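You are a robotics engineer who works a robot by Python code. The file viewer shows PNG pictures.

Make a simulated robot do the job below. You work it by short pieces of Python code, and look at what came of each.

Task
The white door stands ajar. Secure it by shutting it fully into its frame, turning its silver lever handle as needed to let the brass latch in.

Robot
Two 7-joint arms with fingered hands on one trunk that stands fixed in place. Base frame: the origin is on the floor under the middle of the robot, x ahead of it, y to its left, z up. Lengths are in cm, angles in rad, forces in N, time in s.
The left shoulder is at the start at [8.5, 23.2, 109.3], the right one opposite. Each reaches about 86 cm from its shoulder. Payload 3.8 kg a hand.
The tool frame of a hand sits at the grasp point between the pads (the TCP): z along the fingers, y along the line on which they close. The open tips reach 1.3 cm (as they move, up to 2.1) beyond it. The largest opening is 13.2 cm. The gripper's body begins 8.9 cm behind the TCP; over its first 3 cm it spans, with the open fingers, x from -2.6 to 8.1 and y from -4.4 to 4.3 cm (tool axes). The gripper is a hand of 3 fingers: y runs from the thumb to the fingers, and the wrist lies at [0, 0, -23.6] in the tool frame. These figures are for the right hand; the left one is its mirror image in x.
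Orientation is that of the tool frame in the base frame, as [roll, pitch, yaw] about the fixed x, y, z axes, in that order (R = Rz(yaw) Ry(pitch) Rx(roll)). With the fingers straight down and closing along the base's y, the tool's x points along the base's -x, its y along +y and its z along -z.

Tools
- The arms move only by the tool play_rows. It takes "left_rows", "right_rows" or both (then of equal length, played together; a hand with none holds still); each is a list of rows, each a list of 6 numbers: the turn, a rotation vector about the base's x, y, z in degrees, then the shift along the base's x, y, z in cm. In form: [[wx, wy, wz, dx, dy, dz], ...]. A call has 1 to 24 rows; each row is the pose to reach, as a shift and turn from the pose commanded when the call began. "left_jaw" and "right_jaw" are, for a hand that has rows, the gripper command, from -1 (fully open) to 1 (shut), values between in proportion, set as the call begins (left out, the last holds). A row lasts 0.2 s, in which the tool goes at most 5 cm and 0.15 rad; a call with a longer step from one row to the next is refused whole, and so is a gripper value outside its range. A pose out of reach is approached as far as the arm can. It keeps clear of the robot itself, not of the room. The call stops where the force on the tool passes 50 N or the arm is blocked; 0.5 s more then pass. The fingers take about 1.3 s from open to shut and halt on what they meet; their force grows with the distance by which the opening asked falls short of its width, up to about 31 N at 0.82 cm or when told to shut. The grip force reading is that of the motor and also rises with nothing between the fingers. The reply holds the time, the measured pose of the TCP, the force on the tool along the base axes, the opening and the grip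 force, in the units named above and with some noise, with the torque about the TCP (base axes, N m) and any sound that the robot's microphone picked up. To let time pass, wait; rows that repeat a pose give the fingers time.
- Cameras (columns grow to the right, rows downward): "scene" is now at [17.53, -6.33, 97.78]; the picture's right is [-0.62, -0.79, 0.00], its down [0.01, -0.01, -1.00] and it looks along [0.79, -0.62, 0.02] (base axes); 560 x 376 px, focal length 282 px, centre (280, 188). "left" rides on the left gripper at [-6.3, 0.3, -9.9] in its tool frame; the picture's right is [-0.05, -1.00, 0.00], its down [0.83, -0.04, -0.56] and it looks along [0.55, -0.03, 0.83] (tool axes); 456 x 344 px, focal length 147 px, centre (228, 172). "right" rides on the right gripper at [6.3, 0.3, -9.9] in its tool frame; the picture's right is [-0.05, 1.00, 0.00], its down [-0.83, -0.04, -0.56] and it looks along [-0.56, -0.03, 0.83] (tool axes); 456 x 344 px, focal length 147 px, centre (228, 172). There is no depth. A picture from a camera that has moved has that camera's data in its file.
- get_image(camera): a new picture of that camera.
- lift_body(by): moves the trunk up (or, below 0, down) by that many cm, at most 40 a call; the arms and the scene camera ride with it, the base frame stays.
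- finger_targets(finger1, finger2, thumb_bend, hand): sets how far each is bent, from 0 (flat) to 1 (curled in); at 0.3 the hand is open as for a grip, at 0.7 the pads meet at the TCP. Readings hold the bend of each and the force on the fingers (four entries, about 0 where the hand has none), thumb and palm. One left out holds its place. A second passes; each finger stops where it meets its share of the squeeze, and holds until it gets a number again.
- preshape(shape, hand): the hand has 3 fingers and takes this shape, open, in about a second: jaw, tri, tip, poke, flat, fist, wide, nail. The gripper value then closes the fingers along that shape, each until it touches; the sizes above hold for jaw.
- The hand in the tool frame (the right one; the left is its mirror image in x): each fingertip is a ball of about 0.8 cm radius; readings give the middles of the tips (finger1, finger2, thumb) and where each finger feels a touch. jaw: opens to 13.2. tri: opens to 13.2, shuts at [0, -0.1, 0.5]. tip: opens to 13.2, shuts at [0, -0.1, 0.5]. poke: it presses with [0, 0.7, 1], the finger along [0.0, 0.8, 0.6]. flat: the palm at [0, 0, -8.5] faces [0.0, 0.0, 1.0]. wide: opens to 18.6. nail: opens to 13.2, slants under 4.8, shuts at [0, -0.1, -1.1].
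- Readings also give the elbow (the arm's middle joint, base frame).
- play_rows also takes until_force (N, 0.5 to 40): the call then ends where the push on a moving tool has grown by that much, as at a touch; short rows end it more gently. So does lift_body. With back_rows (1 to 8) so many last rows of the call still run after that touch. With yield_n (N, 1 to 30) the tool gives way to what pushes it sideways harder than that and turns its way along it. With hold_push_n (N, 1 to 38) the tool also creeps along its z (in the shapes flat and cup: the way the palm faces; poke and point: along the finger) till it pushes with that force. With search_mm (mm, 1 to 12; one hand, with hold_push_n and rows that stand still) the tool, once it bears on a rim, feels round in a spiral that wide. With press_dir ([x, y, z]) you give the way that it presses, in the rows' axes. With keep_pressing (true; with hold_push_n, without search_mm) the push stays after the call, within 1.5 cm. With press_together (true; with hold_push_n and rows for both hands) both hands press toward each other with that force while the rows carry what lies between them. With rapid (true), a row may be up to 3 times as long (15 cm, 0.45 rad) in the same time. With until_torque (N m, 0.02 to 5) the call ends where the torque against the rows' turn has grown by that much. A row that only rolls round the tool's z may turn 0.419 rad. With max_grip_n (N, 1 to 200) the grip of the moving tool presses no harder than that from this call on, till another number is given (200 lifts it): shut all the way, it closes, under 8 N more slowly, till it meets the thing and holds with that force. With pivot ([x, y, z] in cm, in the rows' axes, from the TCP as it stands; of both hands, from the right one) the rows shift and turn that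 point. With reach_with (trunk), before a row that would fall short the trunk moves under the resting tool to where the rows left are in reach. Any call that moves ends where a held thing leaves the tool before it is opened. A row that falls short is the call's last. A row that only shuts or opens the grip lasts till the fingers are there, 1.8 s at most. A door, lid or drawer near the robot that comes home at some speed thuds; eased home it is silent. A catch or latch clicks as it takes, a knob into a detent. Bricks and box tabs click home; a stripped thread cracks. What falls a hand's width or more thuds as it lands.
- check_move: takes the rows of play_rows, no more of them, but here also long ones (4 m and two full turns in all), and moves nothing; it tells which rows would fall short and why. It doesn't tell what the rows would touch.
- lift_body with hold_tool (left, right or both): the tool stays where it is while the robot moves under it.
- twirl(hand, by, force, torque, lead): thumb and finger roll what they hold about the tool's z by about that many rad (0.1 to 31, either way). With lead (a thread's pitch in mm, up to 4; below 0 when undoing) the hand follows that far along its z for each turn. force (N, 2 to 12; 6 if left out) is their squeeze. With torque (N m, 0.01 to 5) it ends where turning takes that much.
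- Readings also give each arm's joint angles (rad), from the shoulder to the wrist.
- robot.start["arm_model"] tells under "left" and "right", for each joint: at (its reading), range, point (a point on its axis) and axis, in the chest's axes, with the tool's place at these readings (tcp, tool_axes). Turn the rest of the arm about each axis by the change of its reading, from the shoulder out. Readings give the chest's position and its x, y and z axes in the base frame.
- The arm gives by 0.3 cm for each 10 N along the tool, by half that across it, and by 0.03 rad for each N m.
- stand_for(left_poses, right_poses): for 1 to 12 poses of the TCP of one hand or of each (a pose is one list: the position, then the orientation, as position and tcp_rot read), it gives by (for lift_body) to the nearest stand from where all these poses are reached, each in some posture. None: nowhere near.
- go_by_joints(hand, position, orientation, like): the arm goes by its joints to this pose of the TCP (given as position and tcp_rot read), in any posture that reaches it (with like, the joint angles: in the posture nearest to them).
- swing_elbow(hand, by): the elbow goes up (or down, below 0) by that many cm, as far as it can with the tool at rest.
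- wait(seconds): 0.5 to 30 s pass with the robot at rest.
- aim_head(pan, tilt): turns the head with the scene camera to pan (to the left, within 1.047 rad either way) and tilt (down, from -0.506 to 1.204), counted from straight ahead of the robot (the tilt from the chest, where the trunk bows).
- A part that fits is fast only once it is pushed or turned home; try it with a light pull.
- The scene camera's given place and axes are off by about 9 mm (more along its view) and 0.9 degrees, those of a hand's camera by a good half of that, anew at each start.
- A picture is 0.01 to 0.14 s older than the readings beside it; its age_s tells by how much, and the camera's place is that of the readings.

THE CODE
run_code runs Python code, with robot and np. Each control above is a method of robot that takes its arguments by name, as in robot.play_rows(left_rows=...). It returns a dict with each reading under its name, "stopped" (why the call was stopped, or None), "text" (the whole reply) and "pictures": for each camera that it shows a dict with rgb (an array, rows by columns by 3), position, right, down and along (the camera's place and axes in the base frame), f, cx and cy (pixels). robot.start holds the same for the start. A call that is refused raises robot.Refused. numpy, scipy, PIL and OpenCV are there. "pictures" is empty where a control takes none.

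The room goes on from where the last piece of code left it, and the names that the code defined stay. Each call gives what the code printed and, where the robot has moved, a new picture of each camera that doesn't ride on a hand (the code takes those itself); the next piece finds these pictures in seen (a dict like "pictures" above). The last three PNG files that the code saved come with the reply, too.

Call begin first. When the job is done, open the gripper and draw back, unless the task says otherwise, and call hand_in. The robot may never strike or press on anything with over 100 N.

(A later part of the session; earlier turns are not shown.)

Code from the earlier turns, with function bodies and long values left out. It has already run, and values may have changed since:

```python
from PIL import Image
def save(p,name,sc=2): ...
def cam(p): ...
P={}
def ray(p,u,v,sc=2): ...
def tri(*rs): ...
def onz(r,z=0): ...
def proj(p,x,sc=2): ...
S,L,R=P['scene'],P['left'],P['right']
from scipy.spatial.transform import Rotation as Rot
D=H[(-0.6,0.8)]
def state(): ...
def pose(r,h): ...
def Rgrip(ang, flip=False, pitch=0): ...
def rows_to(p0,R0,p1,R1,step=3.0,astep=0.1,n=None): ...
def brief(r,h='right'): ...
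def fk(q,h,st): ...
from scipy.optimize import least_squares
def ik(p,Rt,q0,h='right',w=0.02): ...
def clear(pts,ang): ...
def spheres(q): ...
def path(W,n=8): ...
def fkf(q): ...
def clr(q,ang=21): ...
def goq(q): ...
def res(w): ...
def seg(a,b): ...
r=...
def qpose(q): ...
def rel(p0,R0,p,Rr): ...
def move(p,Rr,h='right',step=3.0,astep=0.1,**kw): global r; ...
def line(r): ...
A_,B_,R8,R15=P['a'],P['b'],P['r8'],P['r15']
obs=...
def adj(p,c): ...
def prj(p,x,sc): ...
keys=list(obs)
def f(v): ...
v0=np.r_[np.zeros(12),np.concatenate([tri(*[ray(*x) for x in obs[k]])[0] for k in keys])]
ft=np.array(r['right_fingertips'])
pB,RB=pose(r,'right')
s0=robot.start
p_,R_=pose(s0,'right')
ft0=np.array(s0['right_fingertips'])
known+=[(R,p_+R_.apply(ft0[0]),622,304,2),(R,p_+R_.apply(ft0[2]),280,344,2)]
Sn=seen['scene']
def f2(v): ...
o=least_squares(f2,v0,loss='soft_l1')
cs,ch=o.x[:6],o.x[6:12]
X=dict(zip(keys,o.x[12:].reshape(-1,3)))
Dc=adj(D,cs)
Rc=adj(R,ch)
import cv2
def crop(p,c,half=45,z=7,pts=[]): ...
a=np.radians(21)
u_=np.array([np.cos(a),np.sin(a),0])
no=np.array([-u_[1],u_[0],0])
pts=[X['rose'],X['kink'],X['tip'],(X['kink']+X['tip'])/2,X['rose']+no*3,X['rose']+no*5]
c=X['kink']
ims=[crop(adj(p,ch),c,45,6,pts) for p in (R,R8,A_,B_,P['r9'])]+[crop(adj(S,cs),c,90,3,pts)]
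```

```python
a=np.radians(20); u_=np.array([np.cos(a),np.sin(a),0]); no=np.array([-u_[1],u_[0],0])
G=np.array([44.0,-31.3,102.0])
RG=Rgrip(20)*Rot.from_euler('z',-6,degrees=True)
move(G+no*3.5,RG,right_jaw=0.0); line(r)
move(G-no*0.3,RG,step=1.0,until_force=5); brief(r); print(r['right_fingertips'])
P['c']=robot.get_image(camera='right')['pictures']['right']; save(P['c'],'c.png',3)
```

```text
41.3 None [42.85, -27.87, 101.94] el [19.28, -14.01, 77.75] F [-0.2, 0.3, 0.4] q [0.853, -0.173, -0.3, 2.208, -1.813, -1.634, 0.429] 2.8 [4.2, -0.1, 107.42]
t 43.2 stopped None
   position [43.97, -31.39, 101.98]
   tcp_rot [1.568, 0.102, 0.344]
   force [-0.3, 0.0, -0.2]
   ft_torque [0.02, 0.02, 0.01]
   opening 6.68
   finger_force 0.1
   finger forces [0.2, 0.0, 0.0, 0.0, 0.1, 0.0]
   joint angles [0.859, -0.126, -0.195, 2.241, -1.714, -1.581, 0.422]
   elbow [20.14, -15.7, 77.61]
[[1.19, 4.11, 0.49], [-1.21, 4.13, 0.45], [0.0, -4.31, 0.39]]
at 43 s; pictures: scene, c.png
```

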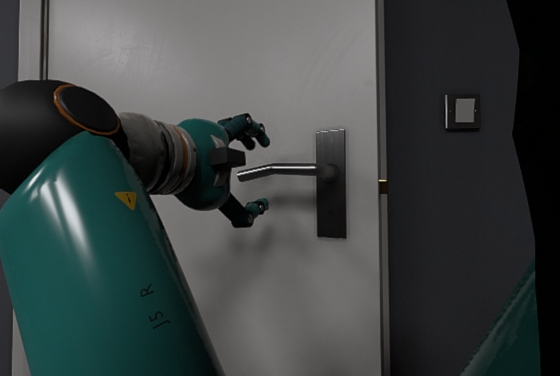

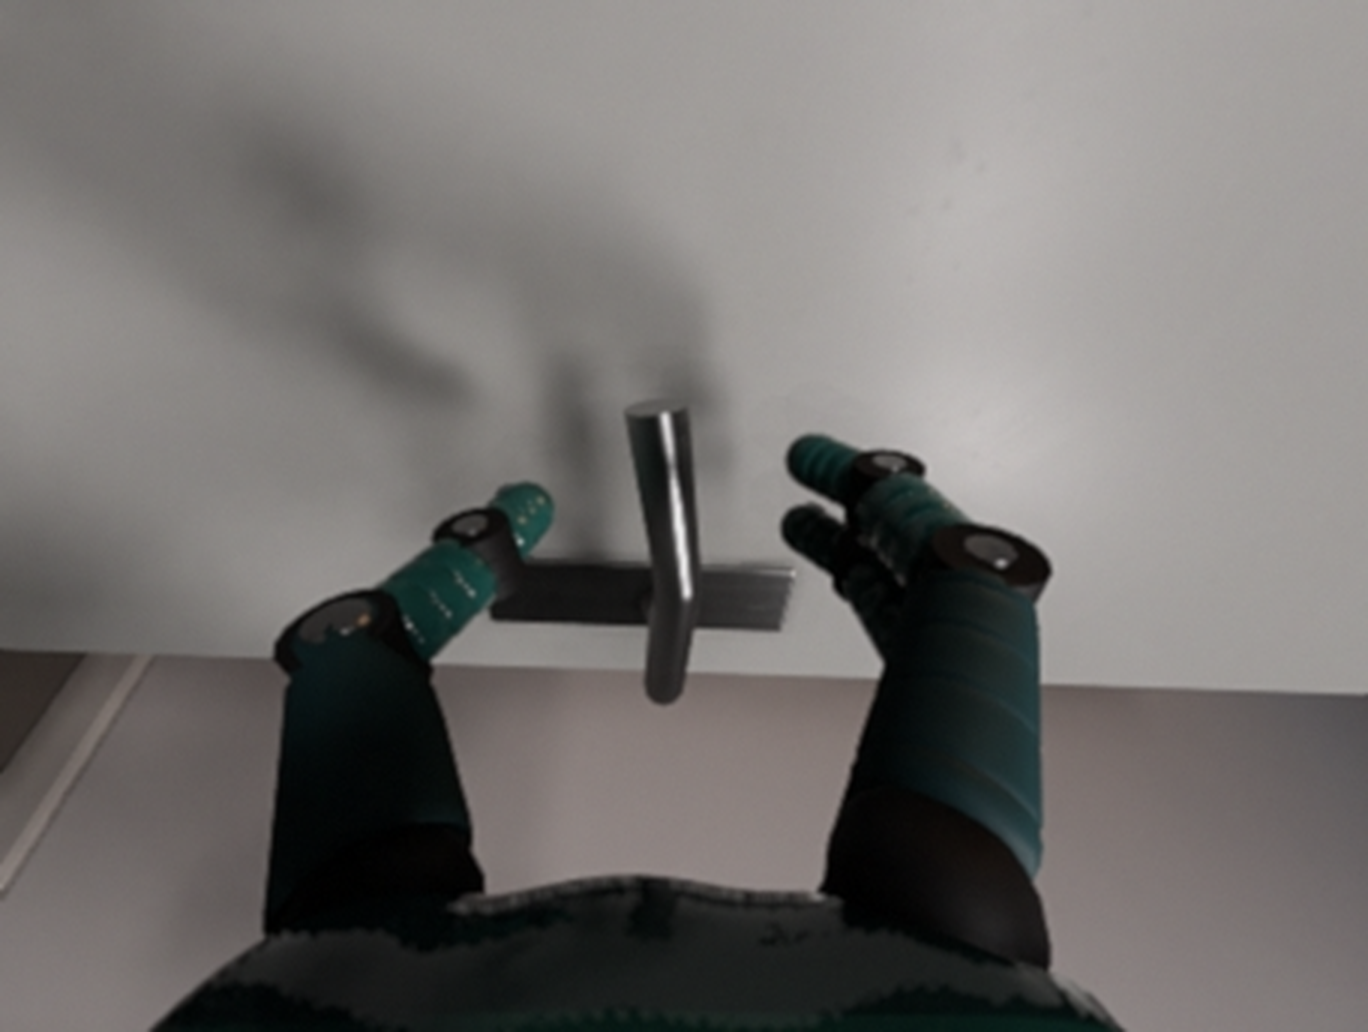

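```python
C_=P['c']
obs['tip'].append((C_,657,409,3)); obs['kink'].append((C_,675,597,3)); obs['TL'].append((C_,796,568,3)); obs['TR'].append((C_,780,631,3))
o=least_squares(f2,o.x,loss='soft_l1'); cs,ch=o.x[:6],o.x[6:12]
X=dict(zip(keys,o.x[12:].reshape(-1,3)))
p0,R0=pose(r,'right')
for k in keys: print(k,X[k].round(2),R0.inv().apply(X[k]-p0).round(2))
r=robot.play_rows(right_rows=[[0,0,0]+list(-no*0.5)]*2)
r=robot.play_rows(right_rows=[[0]*6]*6,right_jaw=1); print(r['text'])
P['d']=robot.get_image(camera='right')['pictures']['right']; save(P['d'],'d.png',3)
```

```text
tip [ 46.91 -30.73 101.63] [ 3.01 -0.05  0.37]
kink [ 41.43 -31.65 102.31] [-2.5   0.08 -0.61]
TL [ 39.79 -38.79 108.  ] [-7.01  5.32  5.57]
TR [ 35.87 -40.11 107.94] [-11.12   4.84   5.5 ]
BL [ 39.65 -38.69  93.18] [-5.6  -9.43  5.38]
BR [ 35.94 -40.03  93.2 ] [-9.52 -9.81  5.4 ]
latch [ 32.42 -43.98 100.17] [-14.86  -3.36   7.95]
rose [ 37.43 -38.95 102.  ] [-8.67 -0.88  4.91]
t: 47.5
left_position: [38.9, 26.55, 107.52]
left_tcp_rot: [-3.14, 0.001, -3.141]
left_force: [0.8, -0.3, 0.0]
left_mean force: [0.14, -0.02, -0.13]
left_ft_torque: [0.0, 0.01, 0.02]
left_opening: 13.19
left_finger_force: 0.1
left_shape: jaw
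left_bend: [0.3, 0.3, 0.3]
left_finger forces: [0.1, 0.0, 0.1, 0.0, 0.1, 0.0]
left_fingertips: [[-1.22, 7.33, 0.46], [1.27, 7.4, 0.47], [0.0, -7.61, 0.35]]
left_joint angles: [2.505, 1.613, -1.421, 2.04, -0.99, 1.822, -0.539]
left_elbow: [21.89, 49.78, 121.93]
right_position: [44.29, -31.9, 102.05]
right_tcp_rot: [1.567, 0.102, 0.344]
right_force: [-1.1, 1.3, 0.2]
right_mean force: [0.16, -0.22, -0.09]
right_ft_torque: [0.05, 0.0, -0.03]
right_opening: 0.03
right_finger_force: 31.2
right_shape: jaw
right_bend: [0.74, 0.74, 0.73]
right_finger forces: [0.1, 0.0, 0.0, 0.0, 0.1, 0.0]
right_fingertips: [[1.17, -0.02, 0.2], [-1.16, -0.01, 0.17], [-0.04, -0.1, -0.03]]
right_joint angles: [0.864, -0.12, -0.18, 2.241, -1.7, -1.574, 0.421]
right_elbow: [20.16, -15.91, 77.81]
right joints allow a turn about the tool's z of: [2.443, -2.618]
trunk travel left (down, up): [-37.5, 10.7]
chest position: [4.19, -0.09, 107.43]
chest axes: [[0.8928, 0.0, -0.4504], [0.0, 1.0, -0.0001], [0.4504, 0.0001, 0.8928]]
head pan, tilt: [-0.801, 0.0]
stopped in row 6 (right hand): the held thing left the tool; the commanded pose is now the measured one
at 48 s; pictures: scene, d.png
```

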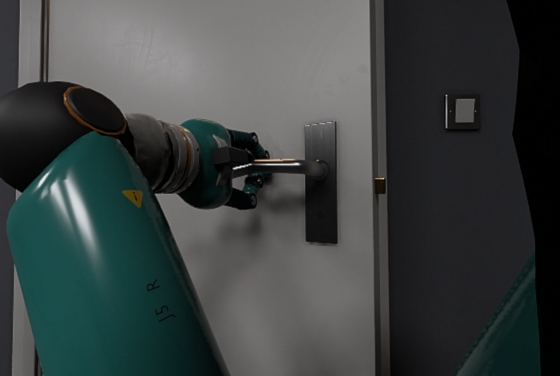

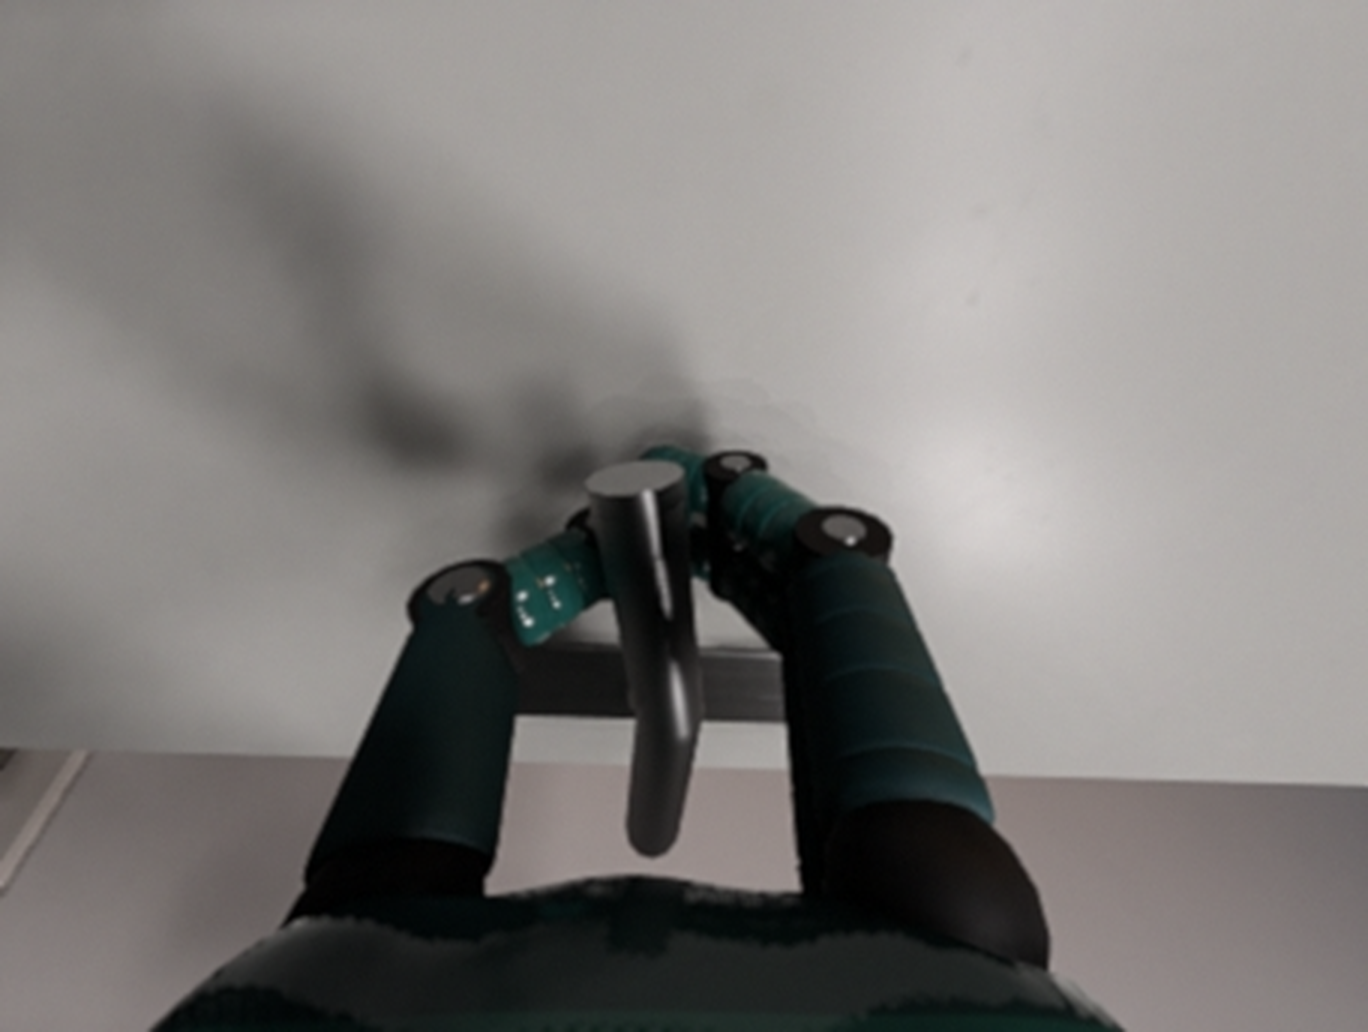

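```python
r=robot.play_rows(right_rows=[[0]*6]*5,right_jaw=0.1); brief(r)
P['e']=robot.get_image(camera='right')['pictures']['right']; save(P['e'],'e.png',3)
P['se']=robot.get_image(camera='scene')['pictures']['scene']; save(P['se'],'s.png',3)
```

```text
t 49.5 stopped None
   position [44.3, -31.95, 102.04]
   tcp_rot [1.567, 0.102, 0.344]
   force [0.8, 0.1, -0.2]
   ft_torque [-0.01, 0.06, 0.04]
   opening 5.96
   finger_force 0.0
   finger forces [0.1, 0.0, 0.0, 0.0, 0.0, 0.0]
   joint angles [0.864, -0.12, -0.178, 2.241, -1.698, -1.573, 0.421]
   elbow [20.16, -15.91, 77.81]
at 50 s; pictures: scene, e.png, s.png
```

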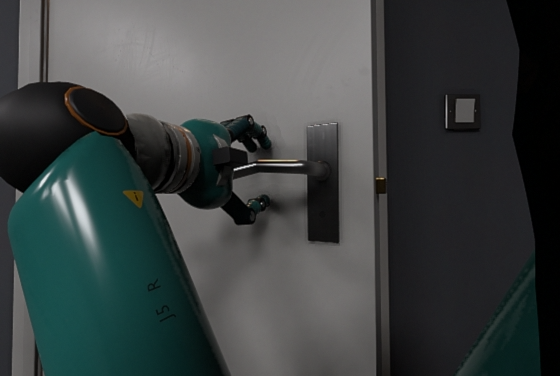

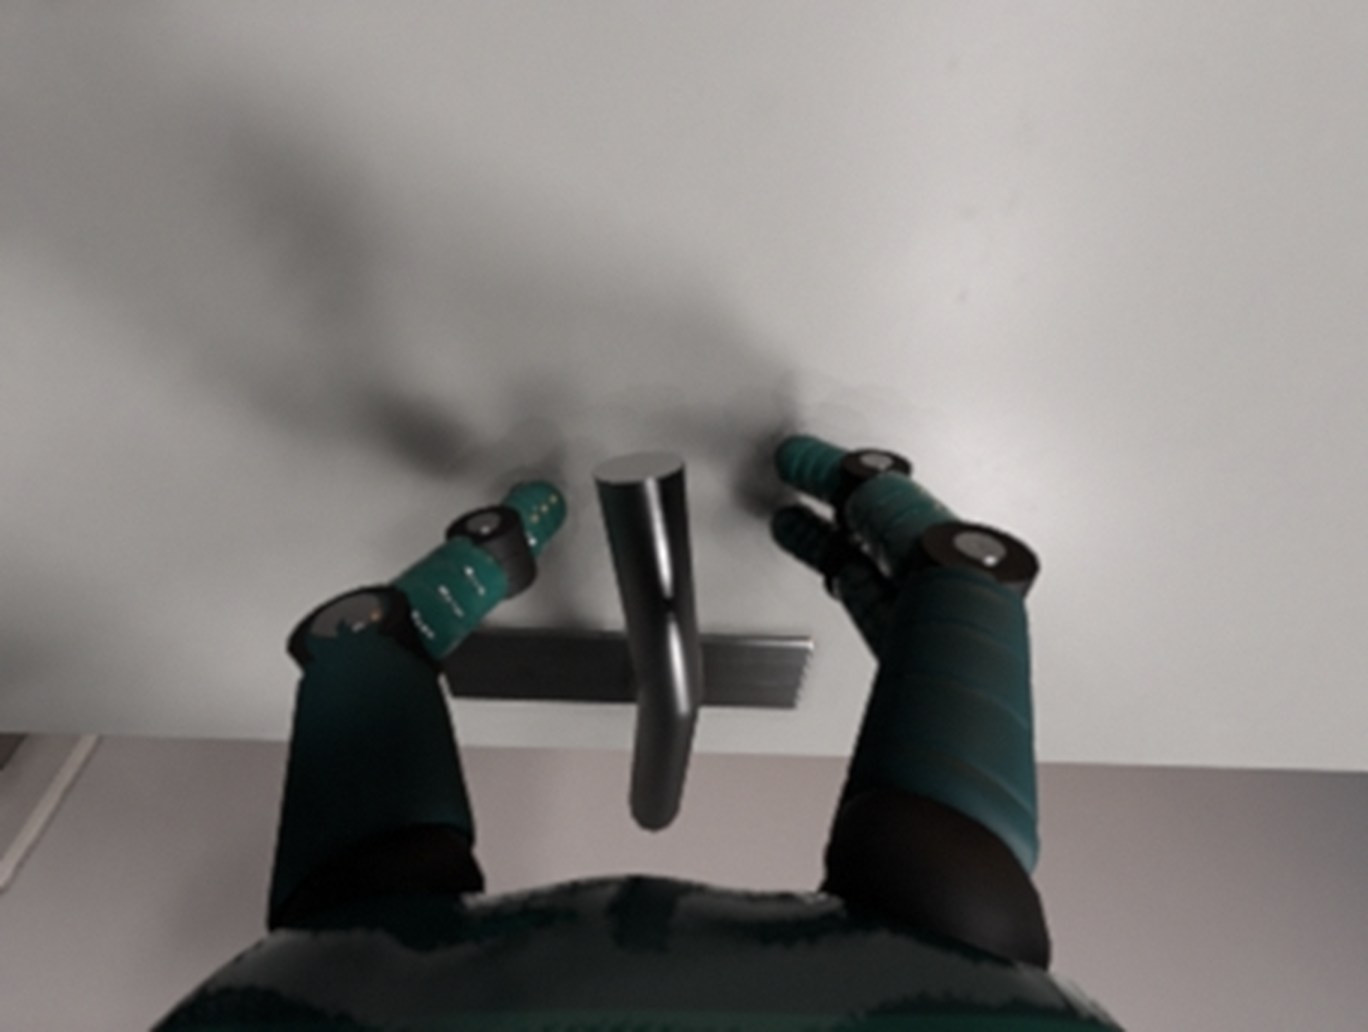

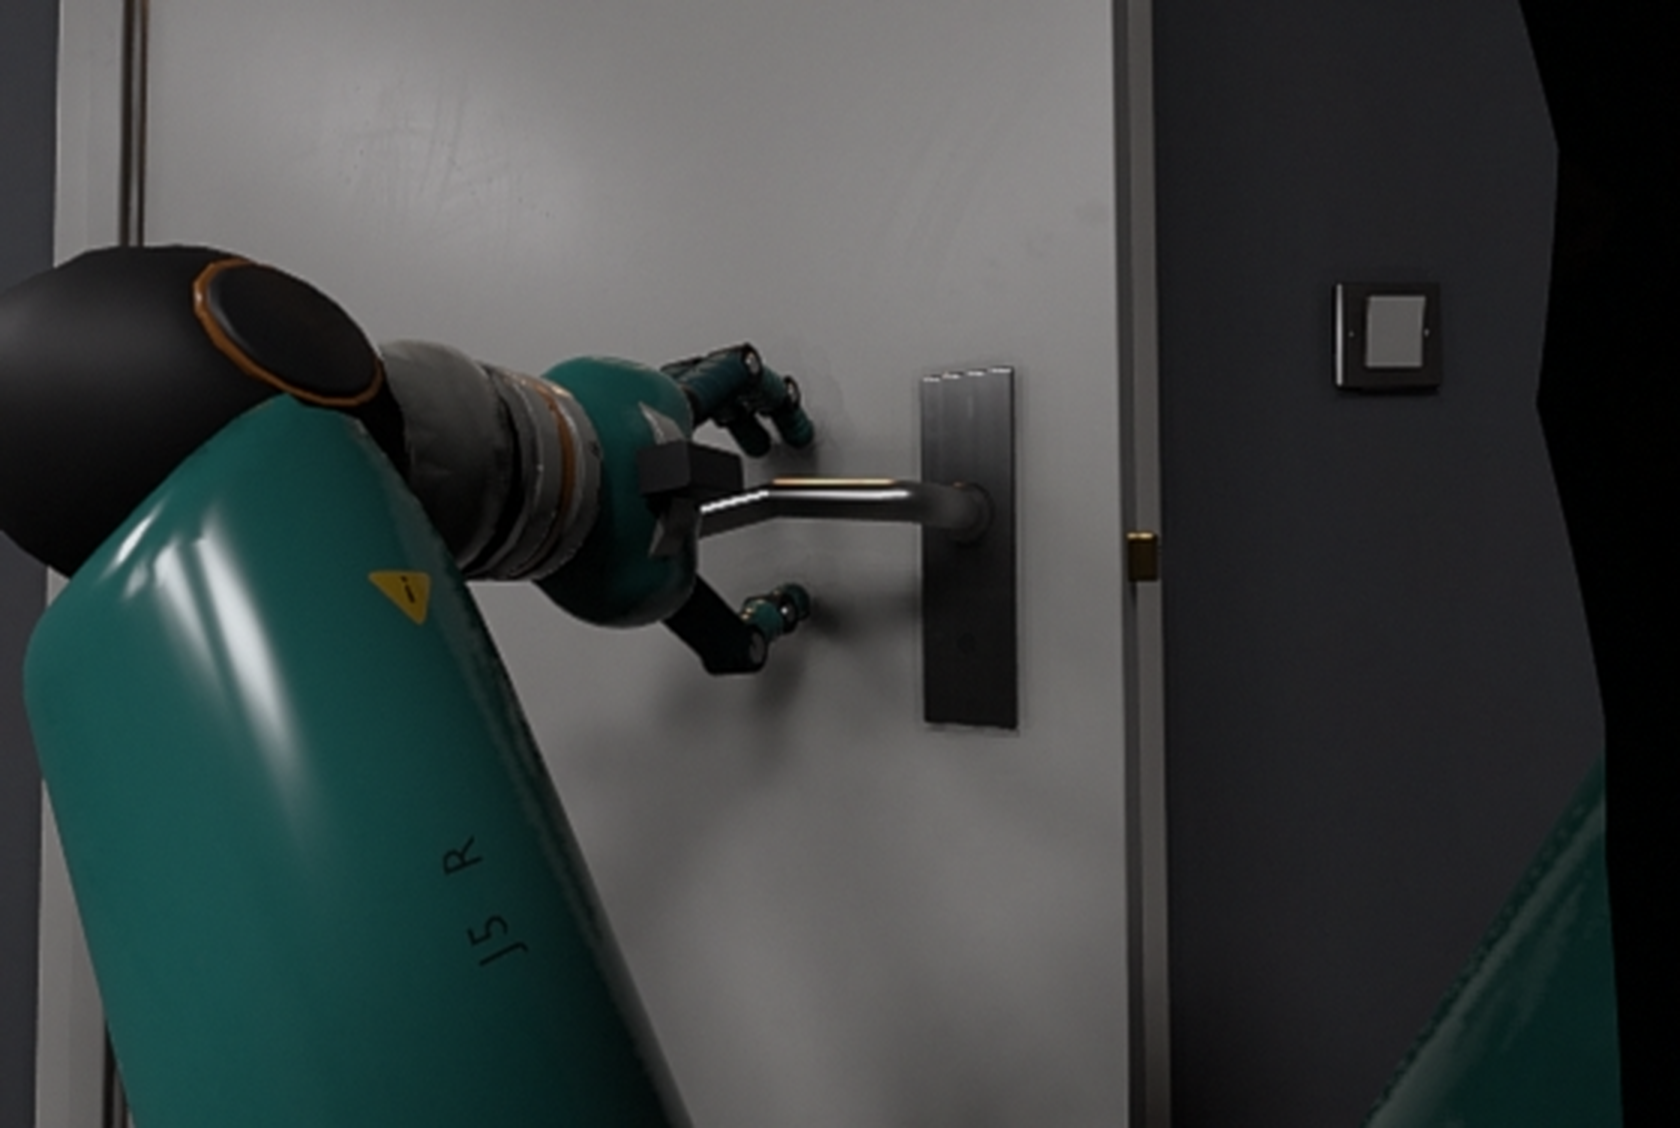

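```python
HG=np.array([105,-15.3,0])
def rotH(x,d,hg=None):
    hg=HG if hg is None else hg
    return hg+Rot.from_euler('z',d,degrees=True).apply(np.array(x)-hg)
def fitdoor(ob):
    def g(v):
        return np.concatenate([prj(adj(p,cs if p['f']>200 else ch),rotH(X[k],v[0]),sc)-np.array([u,vv])/sc for k,p,u,vv,sc in ob])
    o=least_squares(g,[0.]); print('door delta',o.x.round(2),o.fun.round(1)); return o.x[0]
E_,SE=P['e'],P['se']
obE=[('tip',E_,640,468,3),('TL',E_,813,636,3),('TR',E_,797,708,3),('TL',SE,920,373,3),('TR',SE,1013,366,3),('BL',SE,924,722,3),('BR',SE,1017,729,3),('kink',SE,770,498,3)]
dl=fitdoor(obE)
p0,R0=pose(r,'right')
for k in keys: print(k,rotH(X[k],dl).round(2),R0.inv().apply(rotH(X[k],dl)-p0).round(2))
```

```text
door delta [-2.88] [ 0.3  0.1  0.   0.  -1.1 -1.3 -0.3  0.9 -0.  -0.5 -0.4  0.  -0.8 -0.3
 -1.7  0.5]
tip [ 46.21 -27.79 101.63] [ 3.22 -0.07 -3.27]
kink [ 40.69 -28.44 102.31] [-2.23  0.06 -4.52]
TL [ 38.69 -35.48 108.  ] [-7.05  5.27  1.46]
TR [ 34.71 -36.61 107.94] [-11.14   4.79   1.17]
BL [ 38.55 -35.37  93.18] [-5.63 -9.49  1.25]
BR [ 34.79 -36.53  93.2 ] [-9.54 -9.86  1.06]
latch [ 31.07 -40.29 100.17] [-15.    -3.43   3.38]
rose [ 36.32 -35.53 102.  ] [-8.67 -0.93  0.67]
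at 50 s; pictures: none, as the robot has not moved
```

```python
kk,tt=rotH(X['kink'],dl),rotH(X['tip'],dl)
mid=kk+(tt-kk)*0.45
RG=Rgrip(12)*Rot.from_euler('z',-6,degrees=True)
G=mid-RG.apply([0,-0.08,0.35]); print(G)
p0,R0=pose(r,'right')
move(p0+no*1.5,R0,step=1); move(G,RG,step=1.0,astep=0.04)
r=robot.play_rows(right_rows=[[0]*6]*4,right_jaw=0.55)
p0,R0=pose(r,'right'); print(R0.inv().apply(kk-p0),R0.inv().apply(tt-p0)); brief(r); print(r['right_fingertips'])
P['f']=robot.get_image(camera='right')['pictures']['right']; save(P['f'],'f.png',3)
for k in ['tip','kink','TL','TR']: print(k,prj(adj(P['f'],ch),rotH(X[k],dl),3)*3)
```

```text
[ 43.10812966 -27.80160802 102.08219671]
[-2.43292442 -0.2021011   0.22680576] [ 3.1329302  -0.31551221  0.75566568]
t 53.0 stopped None
   position [43.03, -27.7, 102.26]
   tcp_rot [1.567, 0.102, 0.212]
   force [-0.2, 0.5, -0.5]
   ft_torque [0.02, -0.02, -0.02]
   opening 2.96
   finger_force 0.0
   finger forces [0.0, 0.0, 0.1, 0.0, 0.0, 0.1]
   joint angles [0.932, -0.194, -0.232, 2.093, -1.904, -1.695, 0.478]
   elbow [21.07, -13.21, 78.83]
[[1.15, 2.3, 0.47], [-1.23, 2.24, 0.51], [-0.07, -2.38, 0.42]]
tip [652.23767598 403.62206747]
kink [671.55112092 580.17790536]
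TL [790.06731794 547.03321416]
TR [774.27900833 604.29142988]
at 53 s; pictures: scene, f.png
```

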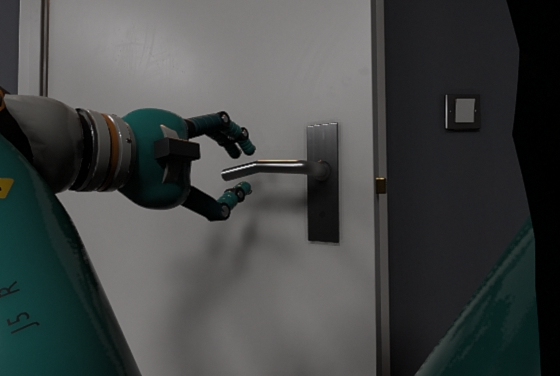

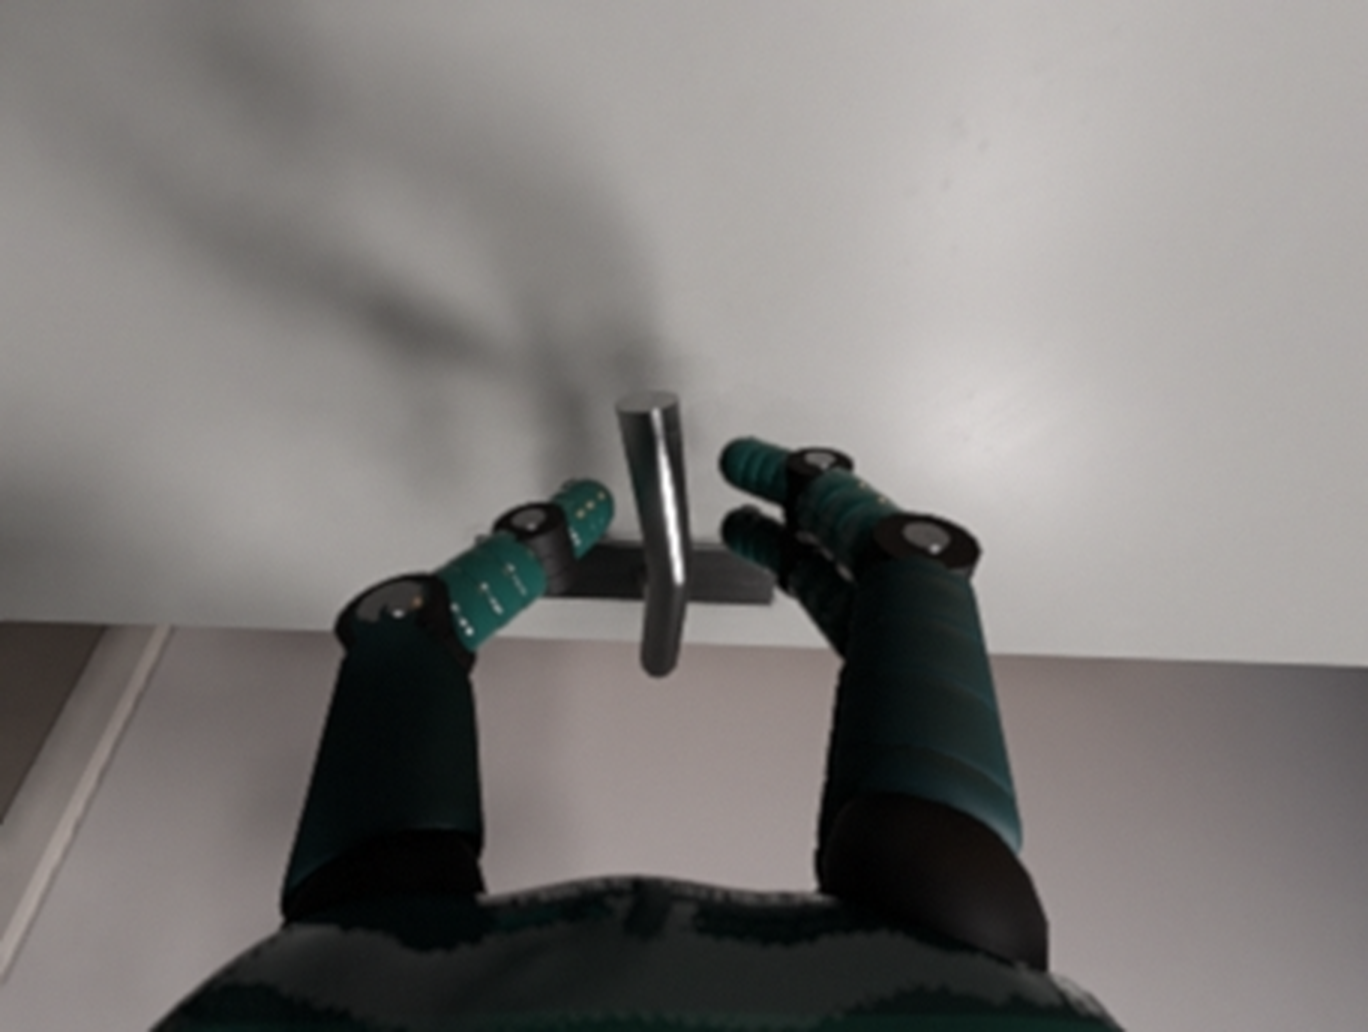

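```python
r=robot.play_rows(right_rows=[[0,0,0]+list(R0.apply([0,-0.2,0.15]))]*2)
r=robot.play_rows(right_rows=[[0]*6]*6,right_jaw=1,max_grip_n=12); brief(r); print(r['right_fingertips'],r.get('right_mean force'))
print([l for l in r['text'].split('\n') if 'touch' in l])
P['g']=robot.get_image(camera='right')['pictures']['right']; save(P['g'],'g.png',3)
```

```text
t 55.9 stopped None
   position [42.93, -28.0, 101.94]
   tcp_rot [1.567, 0.101, 0.213]
   force [-0.9, -0.1, 0.0]
   ft_torque [-0.01, 0.02, -0.03]
   opening 1.21
   finger_force 11.6
   finger forces [5.0, 5.5, 0.0, 0.1, 10.7, 0.0]
   joint angles [0.923, -0.19, -0.23, 2.093, -1.899, -1.693, 0.483]
   elbow [20.77, -13.39, 79.07]
[[1.15, 1.44, 0.59], [-1.21, 1.52, 0.46], [-0.01, -1.4, 0.4]] [0.05, -0.29, 0.18]
['right_touch: [[1.09, 0.7, 0.41], [-1.17, 0.84, 0.43], [0.02, -0.65, 0.29]]']
at 56 s; pictures: scene, g.png
```

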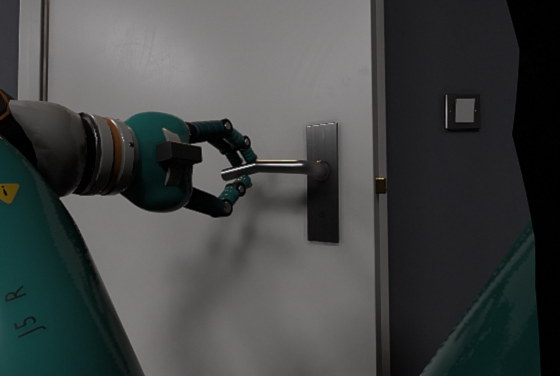

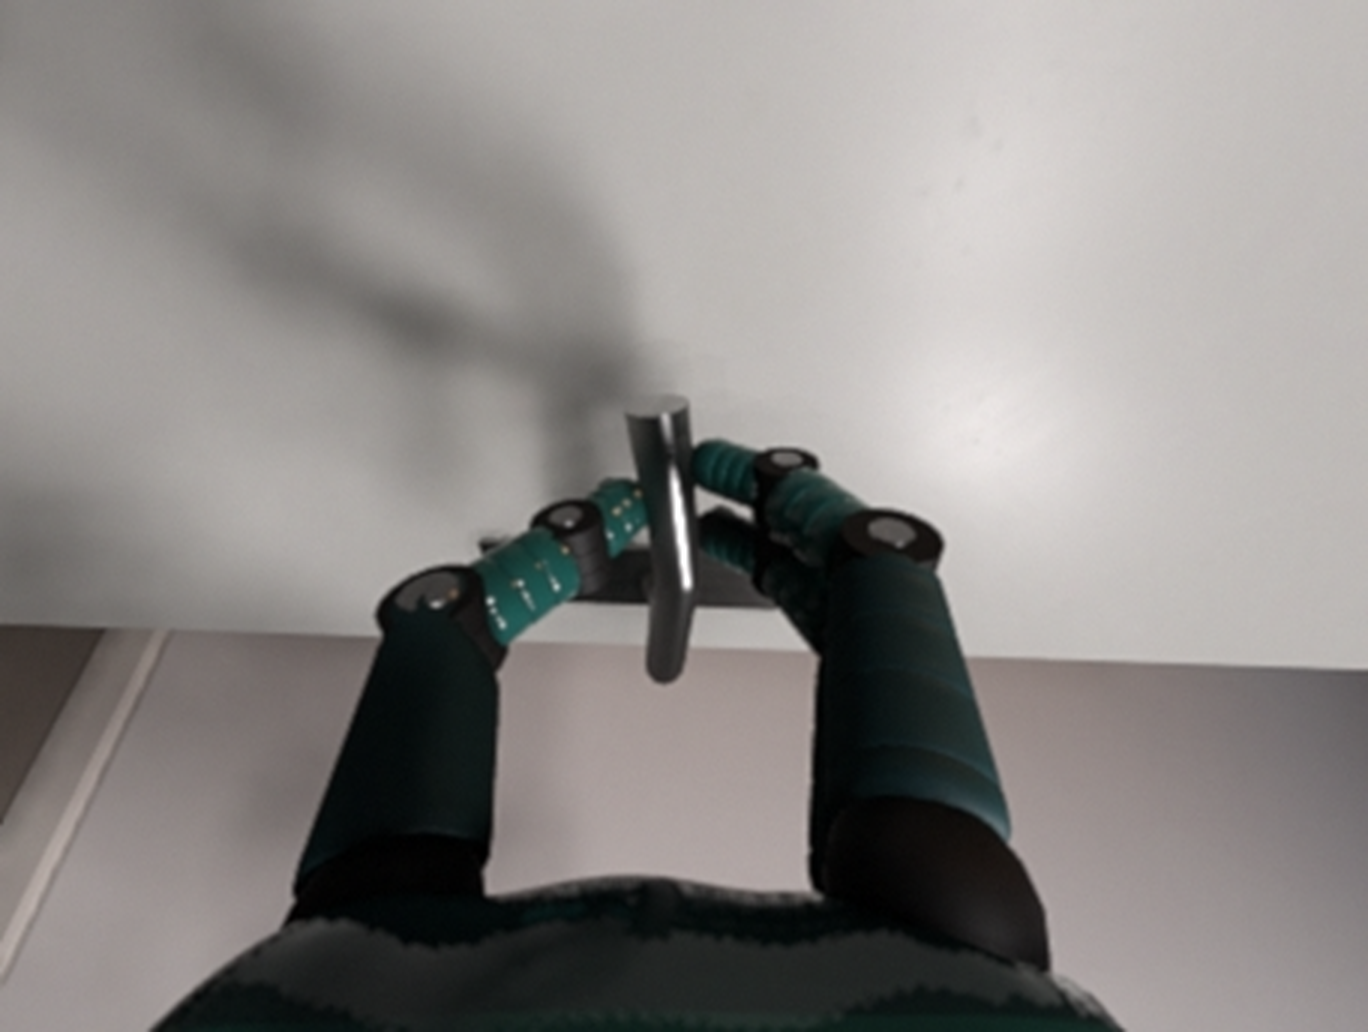

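```python
r=robot.play_rows(right_rows=[[0]*6]*4,right_jaw=1,max_grip_n=25); print(r['stopped'],r['right_opening'],r['right_finger forces'],r['right_touch'])
pG,RGm=pose(r,'right'); d0=dl; A0=20+dl
ros=rotH(X['rose'],dl)
def nout(ang): a=np.radians(ang); return np.array([-np.sin(a),np.cos(a),0])
def target(th,dd):
    Rl=Rot.from_rotvec(nout(A0)*np.radians(th)); p=ros+Rl.apply(pG-ros); Rr=Rl*RGm
    return rotH(p,dd), Rot.from_euler('z',dd,degrees=True)*Rr
cur=[0,0]
def go(th,dd,n,hold=2,**kw):
    global r,cur
    pa,Ra=target(*cur)
    rows=[rel(pa,Ra,*target(cur[0]+(th-cur[0])*k/n,cur[1]+(dd-cur[1])*k/n)) for k in range(1,n+1)]
    rows+= [rows[-1]]*hold
    r=robot.play_rows(right_rows=rows,**kw); cur=[th,dd]; rep()
def rep():
    p,Rr=pose(r,'right'); F=np.array(r.get('right_mean force',r['right_force'])); T=np.array(r['right_ft_torque'])
    n=nout(A0+cur[1]); uu=np.array([n[1],-n[0],0]); rs=rotH(ros,cur[1])
    print(cur,'stop',r['stopped'],'err',(p-target(*cur)[0]).round(2),'Ftool',Rr.inv().apply(F).round(1),'F(u,out,z)',np.round([F@uu,F@n,F[2]],1),'Tsp',round((T+np.cross(p-rs,F)/100)@n,2),'op',r['right_opening'],r['right_finger forces'],r.get('right_touch'))
    for l in r['text'].split('\n'):
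        if any(w in l.lower() for w in ['sound','click','thud','heard','short']): print('  !!',l)
ims=[]
def snap():
    p=robot.get_image(camera='scene')['pictures']['scene']; return p
for th in (10,20,30):
    go(th,0,4); p=snap(); ims.append(np.array(Image.fromarray(p['rgb'][110:260,200:410]).resize((630,450),Image.BICUBIC)))
    if r['stopped'] or np.linalg.norm(r['right_force'])>25: break
Image.fromarray(np.hstack(ims)).save('turn.png')
```

```text
None 1.17 [11.3, 11.2, 0.1, 0.0, 22.8, 0.0] [[1.1, 0.7, 0.41], [-1.2, 0.93, 0.38], [0.04, -0.67, 0.25]]
[10, 0] stop None err [0.26 0.03 0.07] Ftool [-0.4  2.6 -0.3] F(u,out,z) [0.3 0.3 2.6] Tsp -0.23 op 1.16 [12.0, 12.3, 0.1, 0.1, 22.5, 0.1] [[1.11, 0.86, 0.37], [-1.18, 0.86, 0.39], [0.0, -0.6, 0.31]]
[20, 0] stop None err [0.12 0.08 0.11] Ftool [-0.4  2.7 -0.4] F(u,out,z) [0.8 0.4 2.6] Tsp -0.23 op 1.16 [12.4, 12.4, 0.1, 0.0, 22.3, 0.1] [[1.15, 0.84, 0.42], [-1.23, 0.89, 0.37], [0.1, -0.66, 0.3]]
[30, 0] stop None err [0.21 0.19 0.14] Ftool [-0.6  3.5  0.1] F(u,out,z) [ 1.5 -0.1  3.2] Tsp -0.29 op 1.16 [12.3, 12.9, 0.1, 0.0, 22.2, 0.1] [[1.13, 0.87, 0.36], [-1.18, 0.89, 0.38], [-0.06, -0.71, 0.3]]
at 61 s; pictures: scene, turn.png
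```

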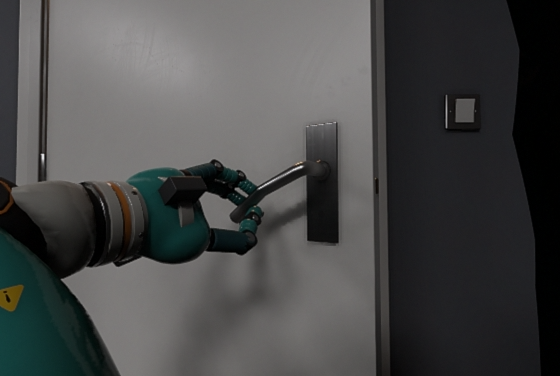

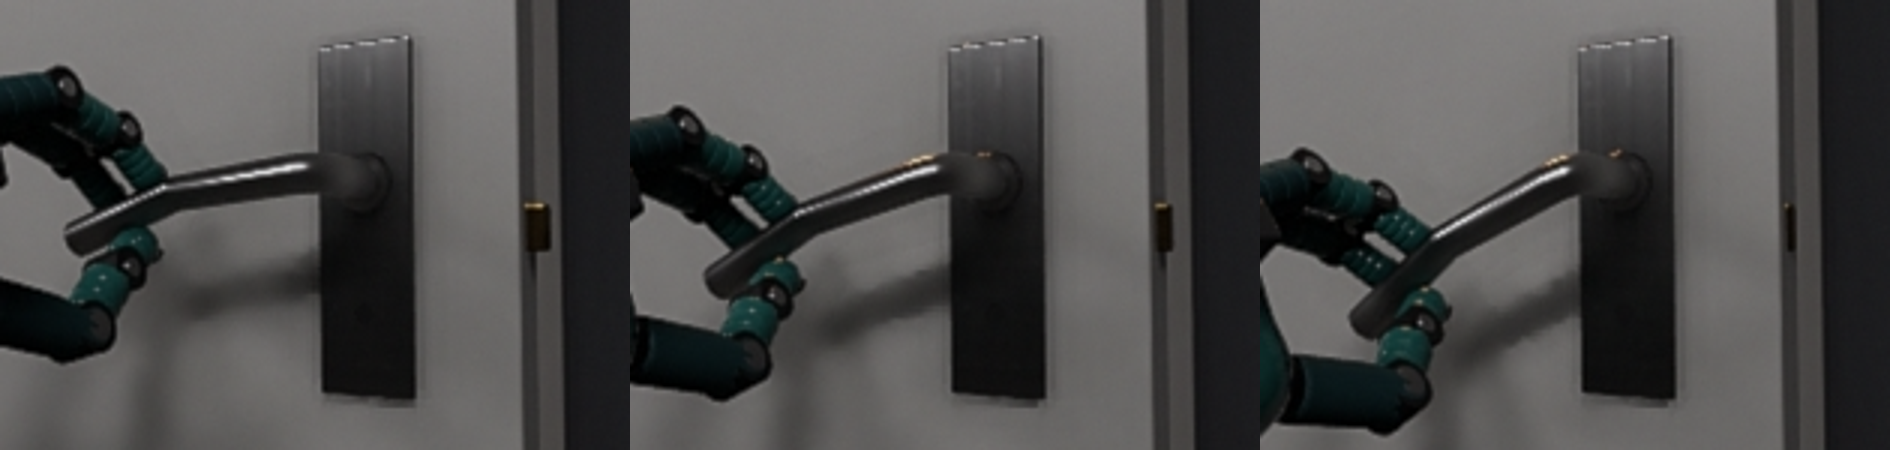

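```python
ims=[]
for th in (33,36,39,42):
    go(th,0,2); p=snap(); ims.append(np.array(Image.fromarray(p['rgb'][155:215,350:410]).resize((420,420),Image.BICUBIC)))
    if r['stopped'] or np.linalg.norm(r['right_mean force'])>7: break
Image.fromarray(np.hstack(ims)).save('turn.png')
```

```text
[33, 0] stop None err [0.27 0.06 0.  ] Ftool [-1.4  3.4 -0. ] F(u,out,z) [1.  0.1 3.5] Tsp -0.3 op 1.16 [12.2, 12.7, 0.1, 0.0, 22.1, 0.0] [[1.14, 0.89, 0.37], [-1.25, 1.0, 0.25], [0.02, -0.64, 0.28]]
[36, 0] stop None err [0.31 0.09 0.1 ] Ftool [-3.5  3.3 -0.2] F(u,out,z) [-0.3  0.5  4.8] Tsp -0.35 op 1.16 [12.1, 13.1, 0.0, 0.1, 22.2, 0.0] [[1.11, 0.89, 0.39], [-1.19, 0.85, 0.25], [-0.05, -0.74, 0.31]]
[39, 0] stop None err [0.21 0.11 0.15] Ftool [-1.7  3.5 -0.1] F(u,out,z) [1.3 0.2 3.6] Tsp -0.36 op 1.16 [12.7, 12.5, 0.0, 0.0, 22.1, 0.0] [[1.04, 0.9, 0.41], [-1.2, 0.86, 0.19], [-0.02, -0.64, 0.33]]
[42, 0] stop None err [0.21 0.1  0.24] Ftool [-1.9  5.4  0.4] F(u,out,z) [ 2.7 -0.2  5. ] Tsp -0.56 op 1.16 [13.0, 12.6, 0.0, 0.0, 21.6, 0.0] [[1.09, 0.93, 0.42], [-1.15, 0.82, 0.33], [0.01, -0.65, 0.37]]
at 65 s; pictures: scene, turn.png
```

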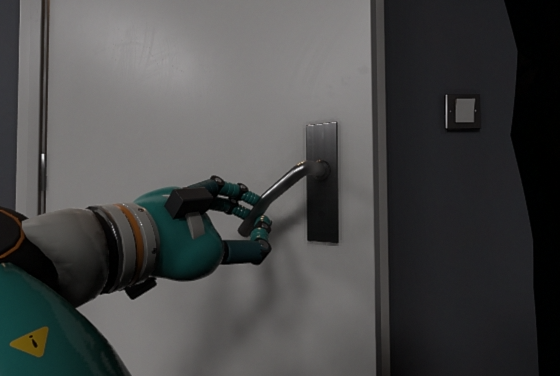

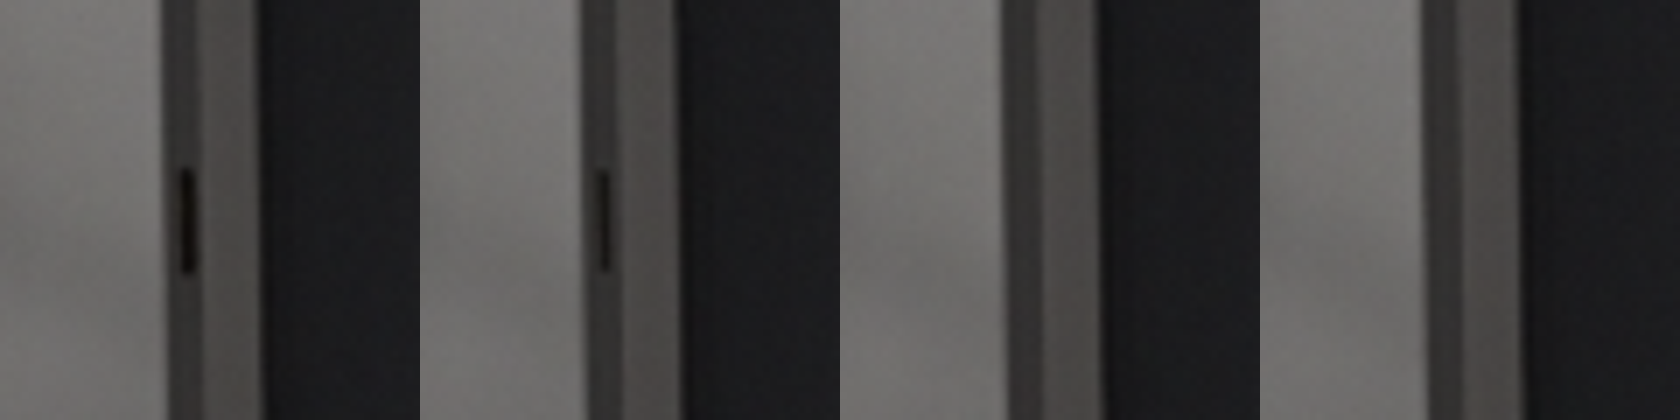

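```python
pa,Ra=target(*cur)
print(robot.check_move(right_rows=[rel(pa,Ra,*target(40,d)) for d in range(0,32,2)])['text'])
go(40,0,2)
for dd in (2,4,7):
    go(40,dd,8)
    if r['stopped'] or np.linalg.norm(r['right_mean force'])>10: break
print(r['right_joint angles'],r['right_elbow'])
```

```text
every row is in reach
right fingertips at the last pose, as now bent (base frame): [[58.0, -57.9, 96.6], [56.8, -58.9, 98.4], [56.0, -59.6, 95.7]]
[40, 0] stop None err [0.14 0.09 0.06] Ftool [-2.  3.  0.] F(u,out,z) [0.8 0.1 3.5] Tsp -0.28 op 1.16 [12.2, 12.6, 0.0, 0.1, 22.4, 0.1] [[1.12, 0.95, 0.37], [-1.19, 1.0, 0.29], [0.03, -0.62, 0.27]]
[40, 2] stop None err [0.17 0.1  0.2 ] Ftool [-1.3  4.   0.3] F(u,out,z) [ 2.  -0.2  3.8] Tsp -0.37 op 1.19 [12.5, 13.0, 0.0, 0.0, 21.6, 0.0] [[1.13, 0.92, 0.29], [-1.22, 0.94, 0.31], [-0.07, -0.61, 0.32]]
[40, 4] stop None err [0.31 0.08 0.1 ] Ftool [-0.9  4.2  0.7] F(u,out,z) [ 2.4 -0.6  3.6] Tsp -0.37 op 1.2 [12.6, 12.7, 0.0, 0.1, 21.5, 0.0] [[1.18, 0.93, 0.31], [-1.28, 0.9, 0.28], [-0.01, -0.58, 0.23]]
[40, 7] stop None err [0.2  0.12 0.11] Ftool [-1.   4.2  0.8] F(u,out,z) [ 2.3 -0.7  3.7] Tsp -0.36 op 1.23 [12.5, 13.7, 0.1, 0.1, 21.6, 0.1] [[1.12, 0.84, 0.26], [-1.18, 0.93, 0.27], [0.0, -0.67, 0.21]]
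[0.635, -0.033, -0.148, 2.264, -1.623, -1.484, -0.073] [13.98, -20.33, 74.6]
at 72 s; pictures: scene
```

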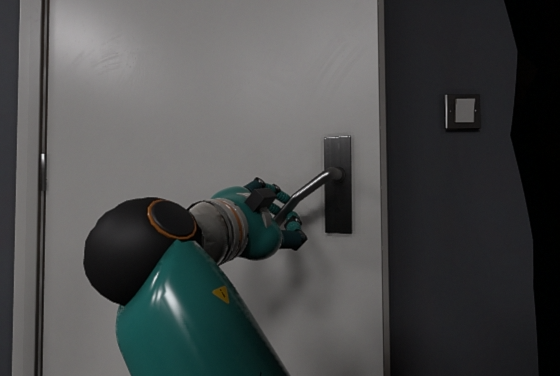

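```python
for dd in (11,15,19,22.5):
    go(40,dd,10)
    if r['stopped'] or np.linalg.norm(r['right_mean force'])>10: break
print(r['right_joint angles'],r['right_elbow'])
P['h']=robot.get_image(camera='right')['pictures']['right']; save(P['h'],'h.png',2)
P['sh']=snap(); save(P['sh'],'s.png',3)
```

```text
[40, 11] stop None err [0.13 0.19 0.13] Ftool [1.8 4.5 1. ] F(u,out,z) [ 4.4 -1.2  1.9] Tsp -0.35 op 1.23 [12.4, 13.3, 0.0, 0.0, 21.2, 0.1] [[1.13, 0.98, 0.25], [-1.24, 0.89, 0.22], [0.05, -0.69, 0.27]]
[40, 15] stop None err [0.2  0.29 0.09] Ftool [ 1.1  3.9 -0.3] F(u,out,z) [3.6 0.2 1.9] Tsp -0.27 op 1.24 [12.7, 13.1, 0.0, 0.0, 21.0, 0.0] [[1.13, 0.9, 0.36], [-1.23, 0.9, 0.27], [-0.01, -0.73, 0.25]]
[40, 19] stop None err [0.24 0.23 0.13] Ftool [1.8 3.8 0.3] F(u,out,z) [ 4.  -0.4  1.4] Tsp -0.25 op 1.24 [12.7, 13.5, 0.1, 0.0, 20.8, 0.0] [[1.11, 0.84, 0.26], [-1.14, 0.89, 0.26], [0.03, -0.72, 0.15]]
[40, 22.5] stop None err [0.17 0.29 0.02] Ftool [0.6 3.9 0.8] F(u,out,z) [ 3.2 -0.9  2.4] Tsp -0.35 op 1.24 [12.4, 13.0, 0.1, 0.0, 21.1, 0.0] [[1.15, 0.93, 0.28], [-1.2, 0.92, 0.3], [0.04, -0.67, 0.27]]
[0.592, 0.323, 0.314, 2.201, -0.846, -1.15, -0.087] [14.37, -33.49, 76.31]
at 82 s; pictures: scene, h.png, s.png
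```

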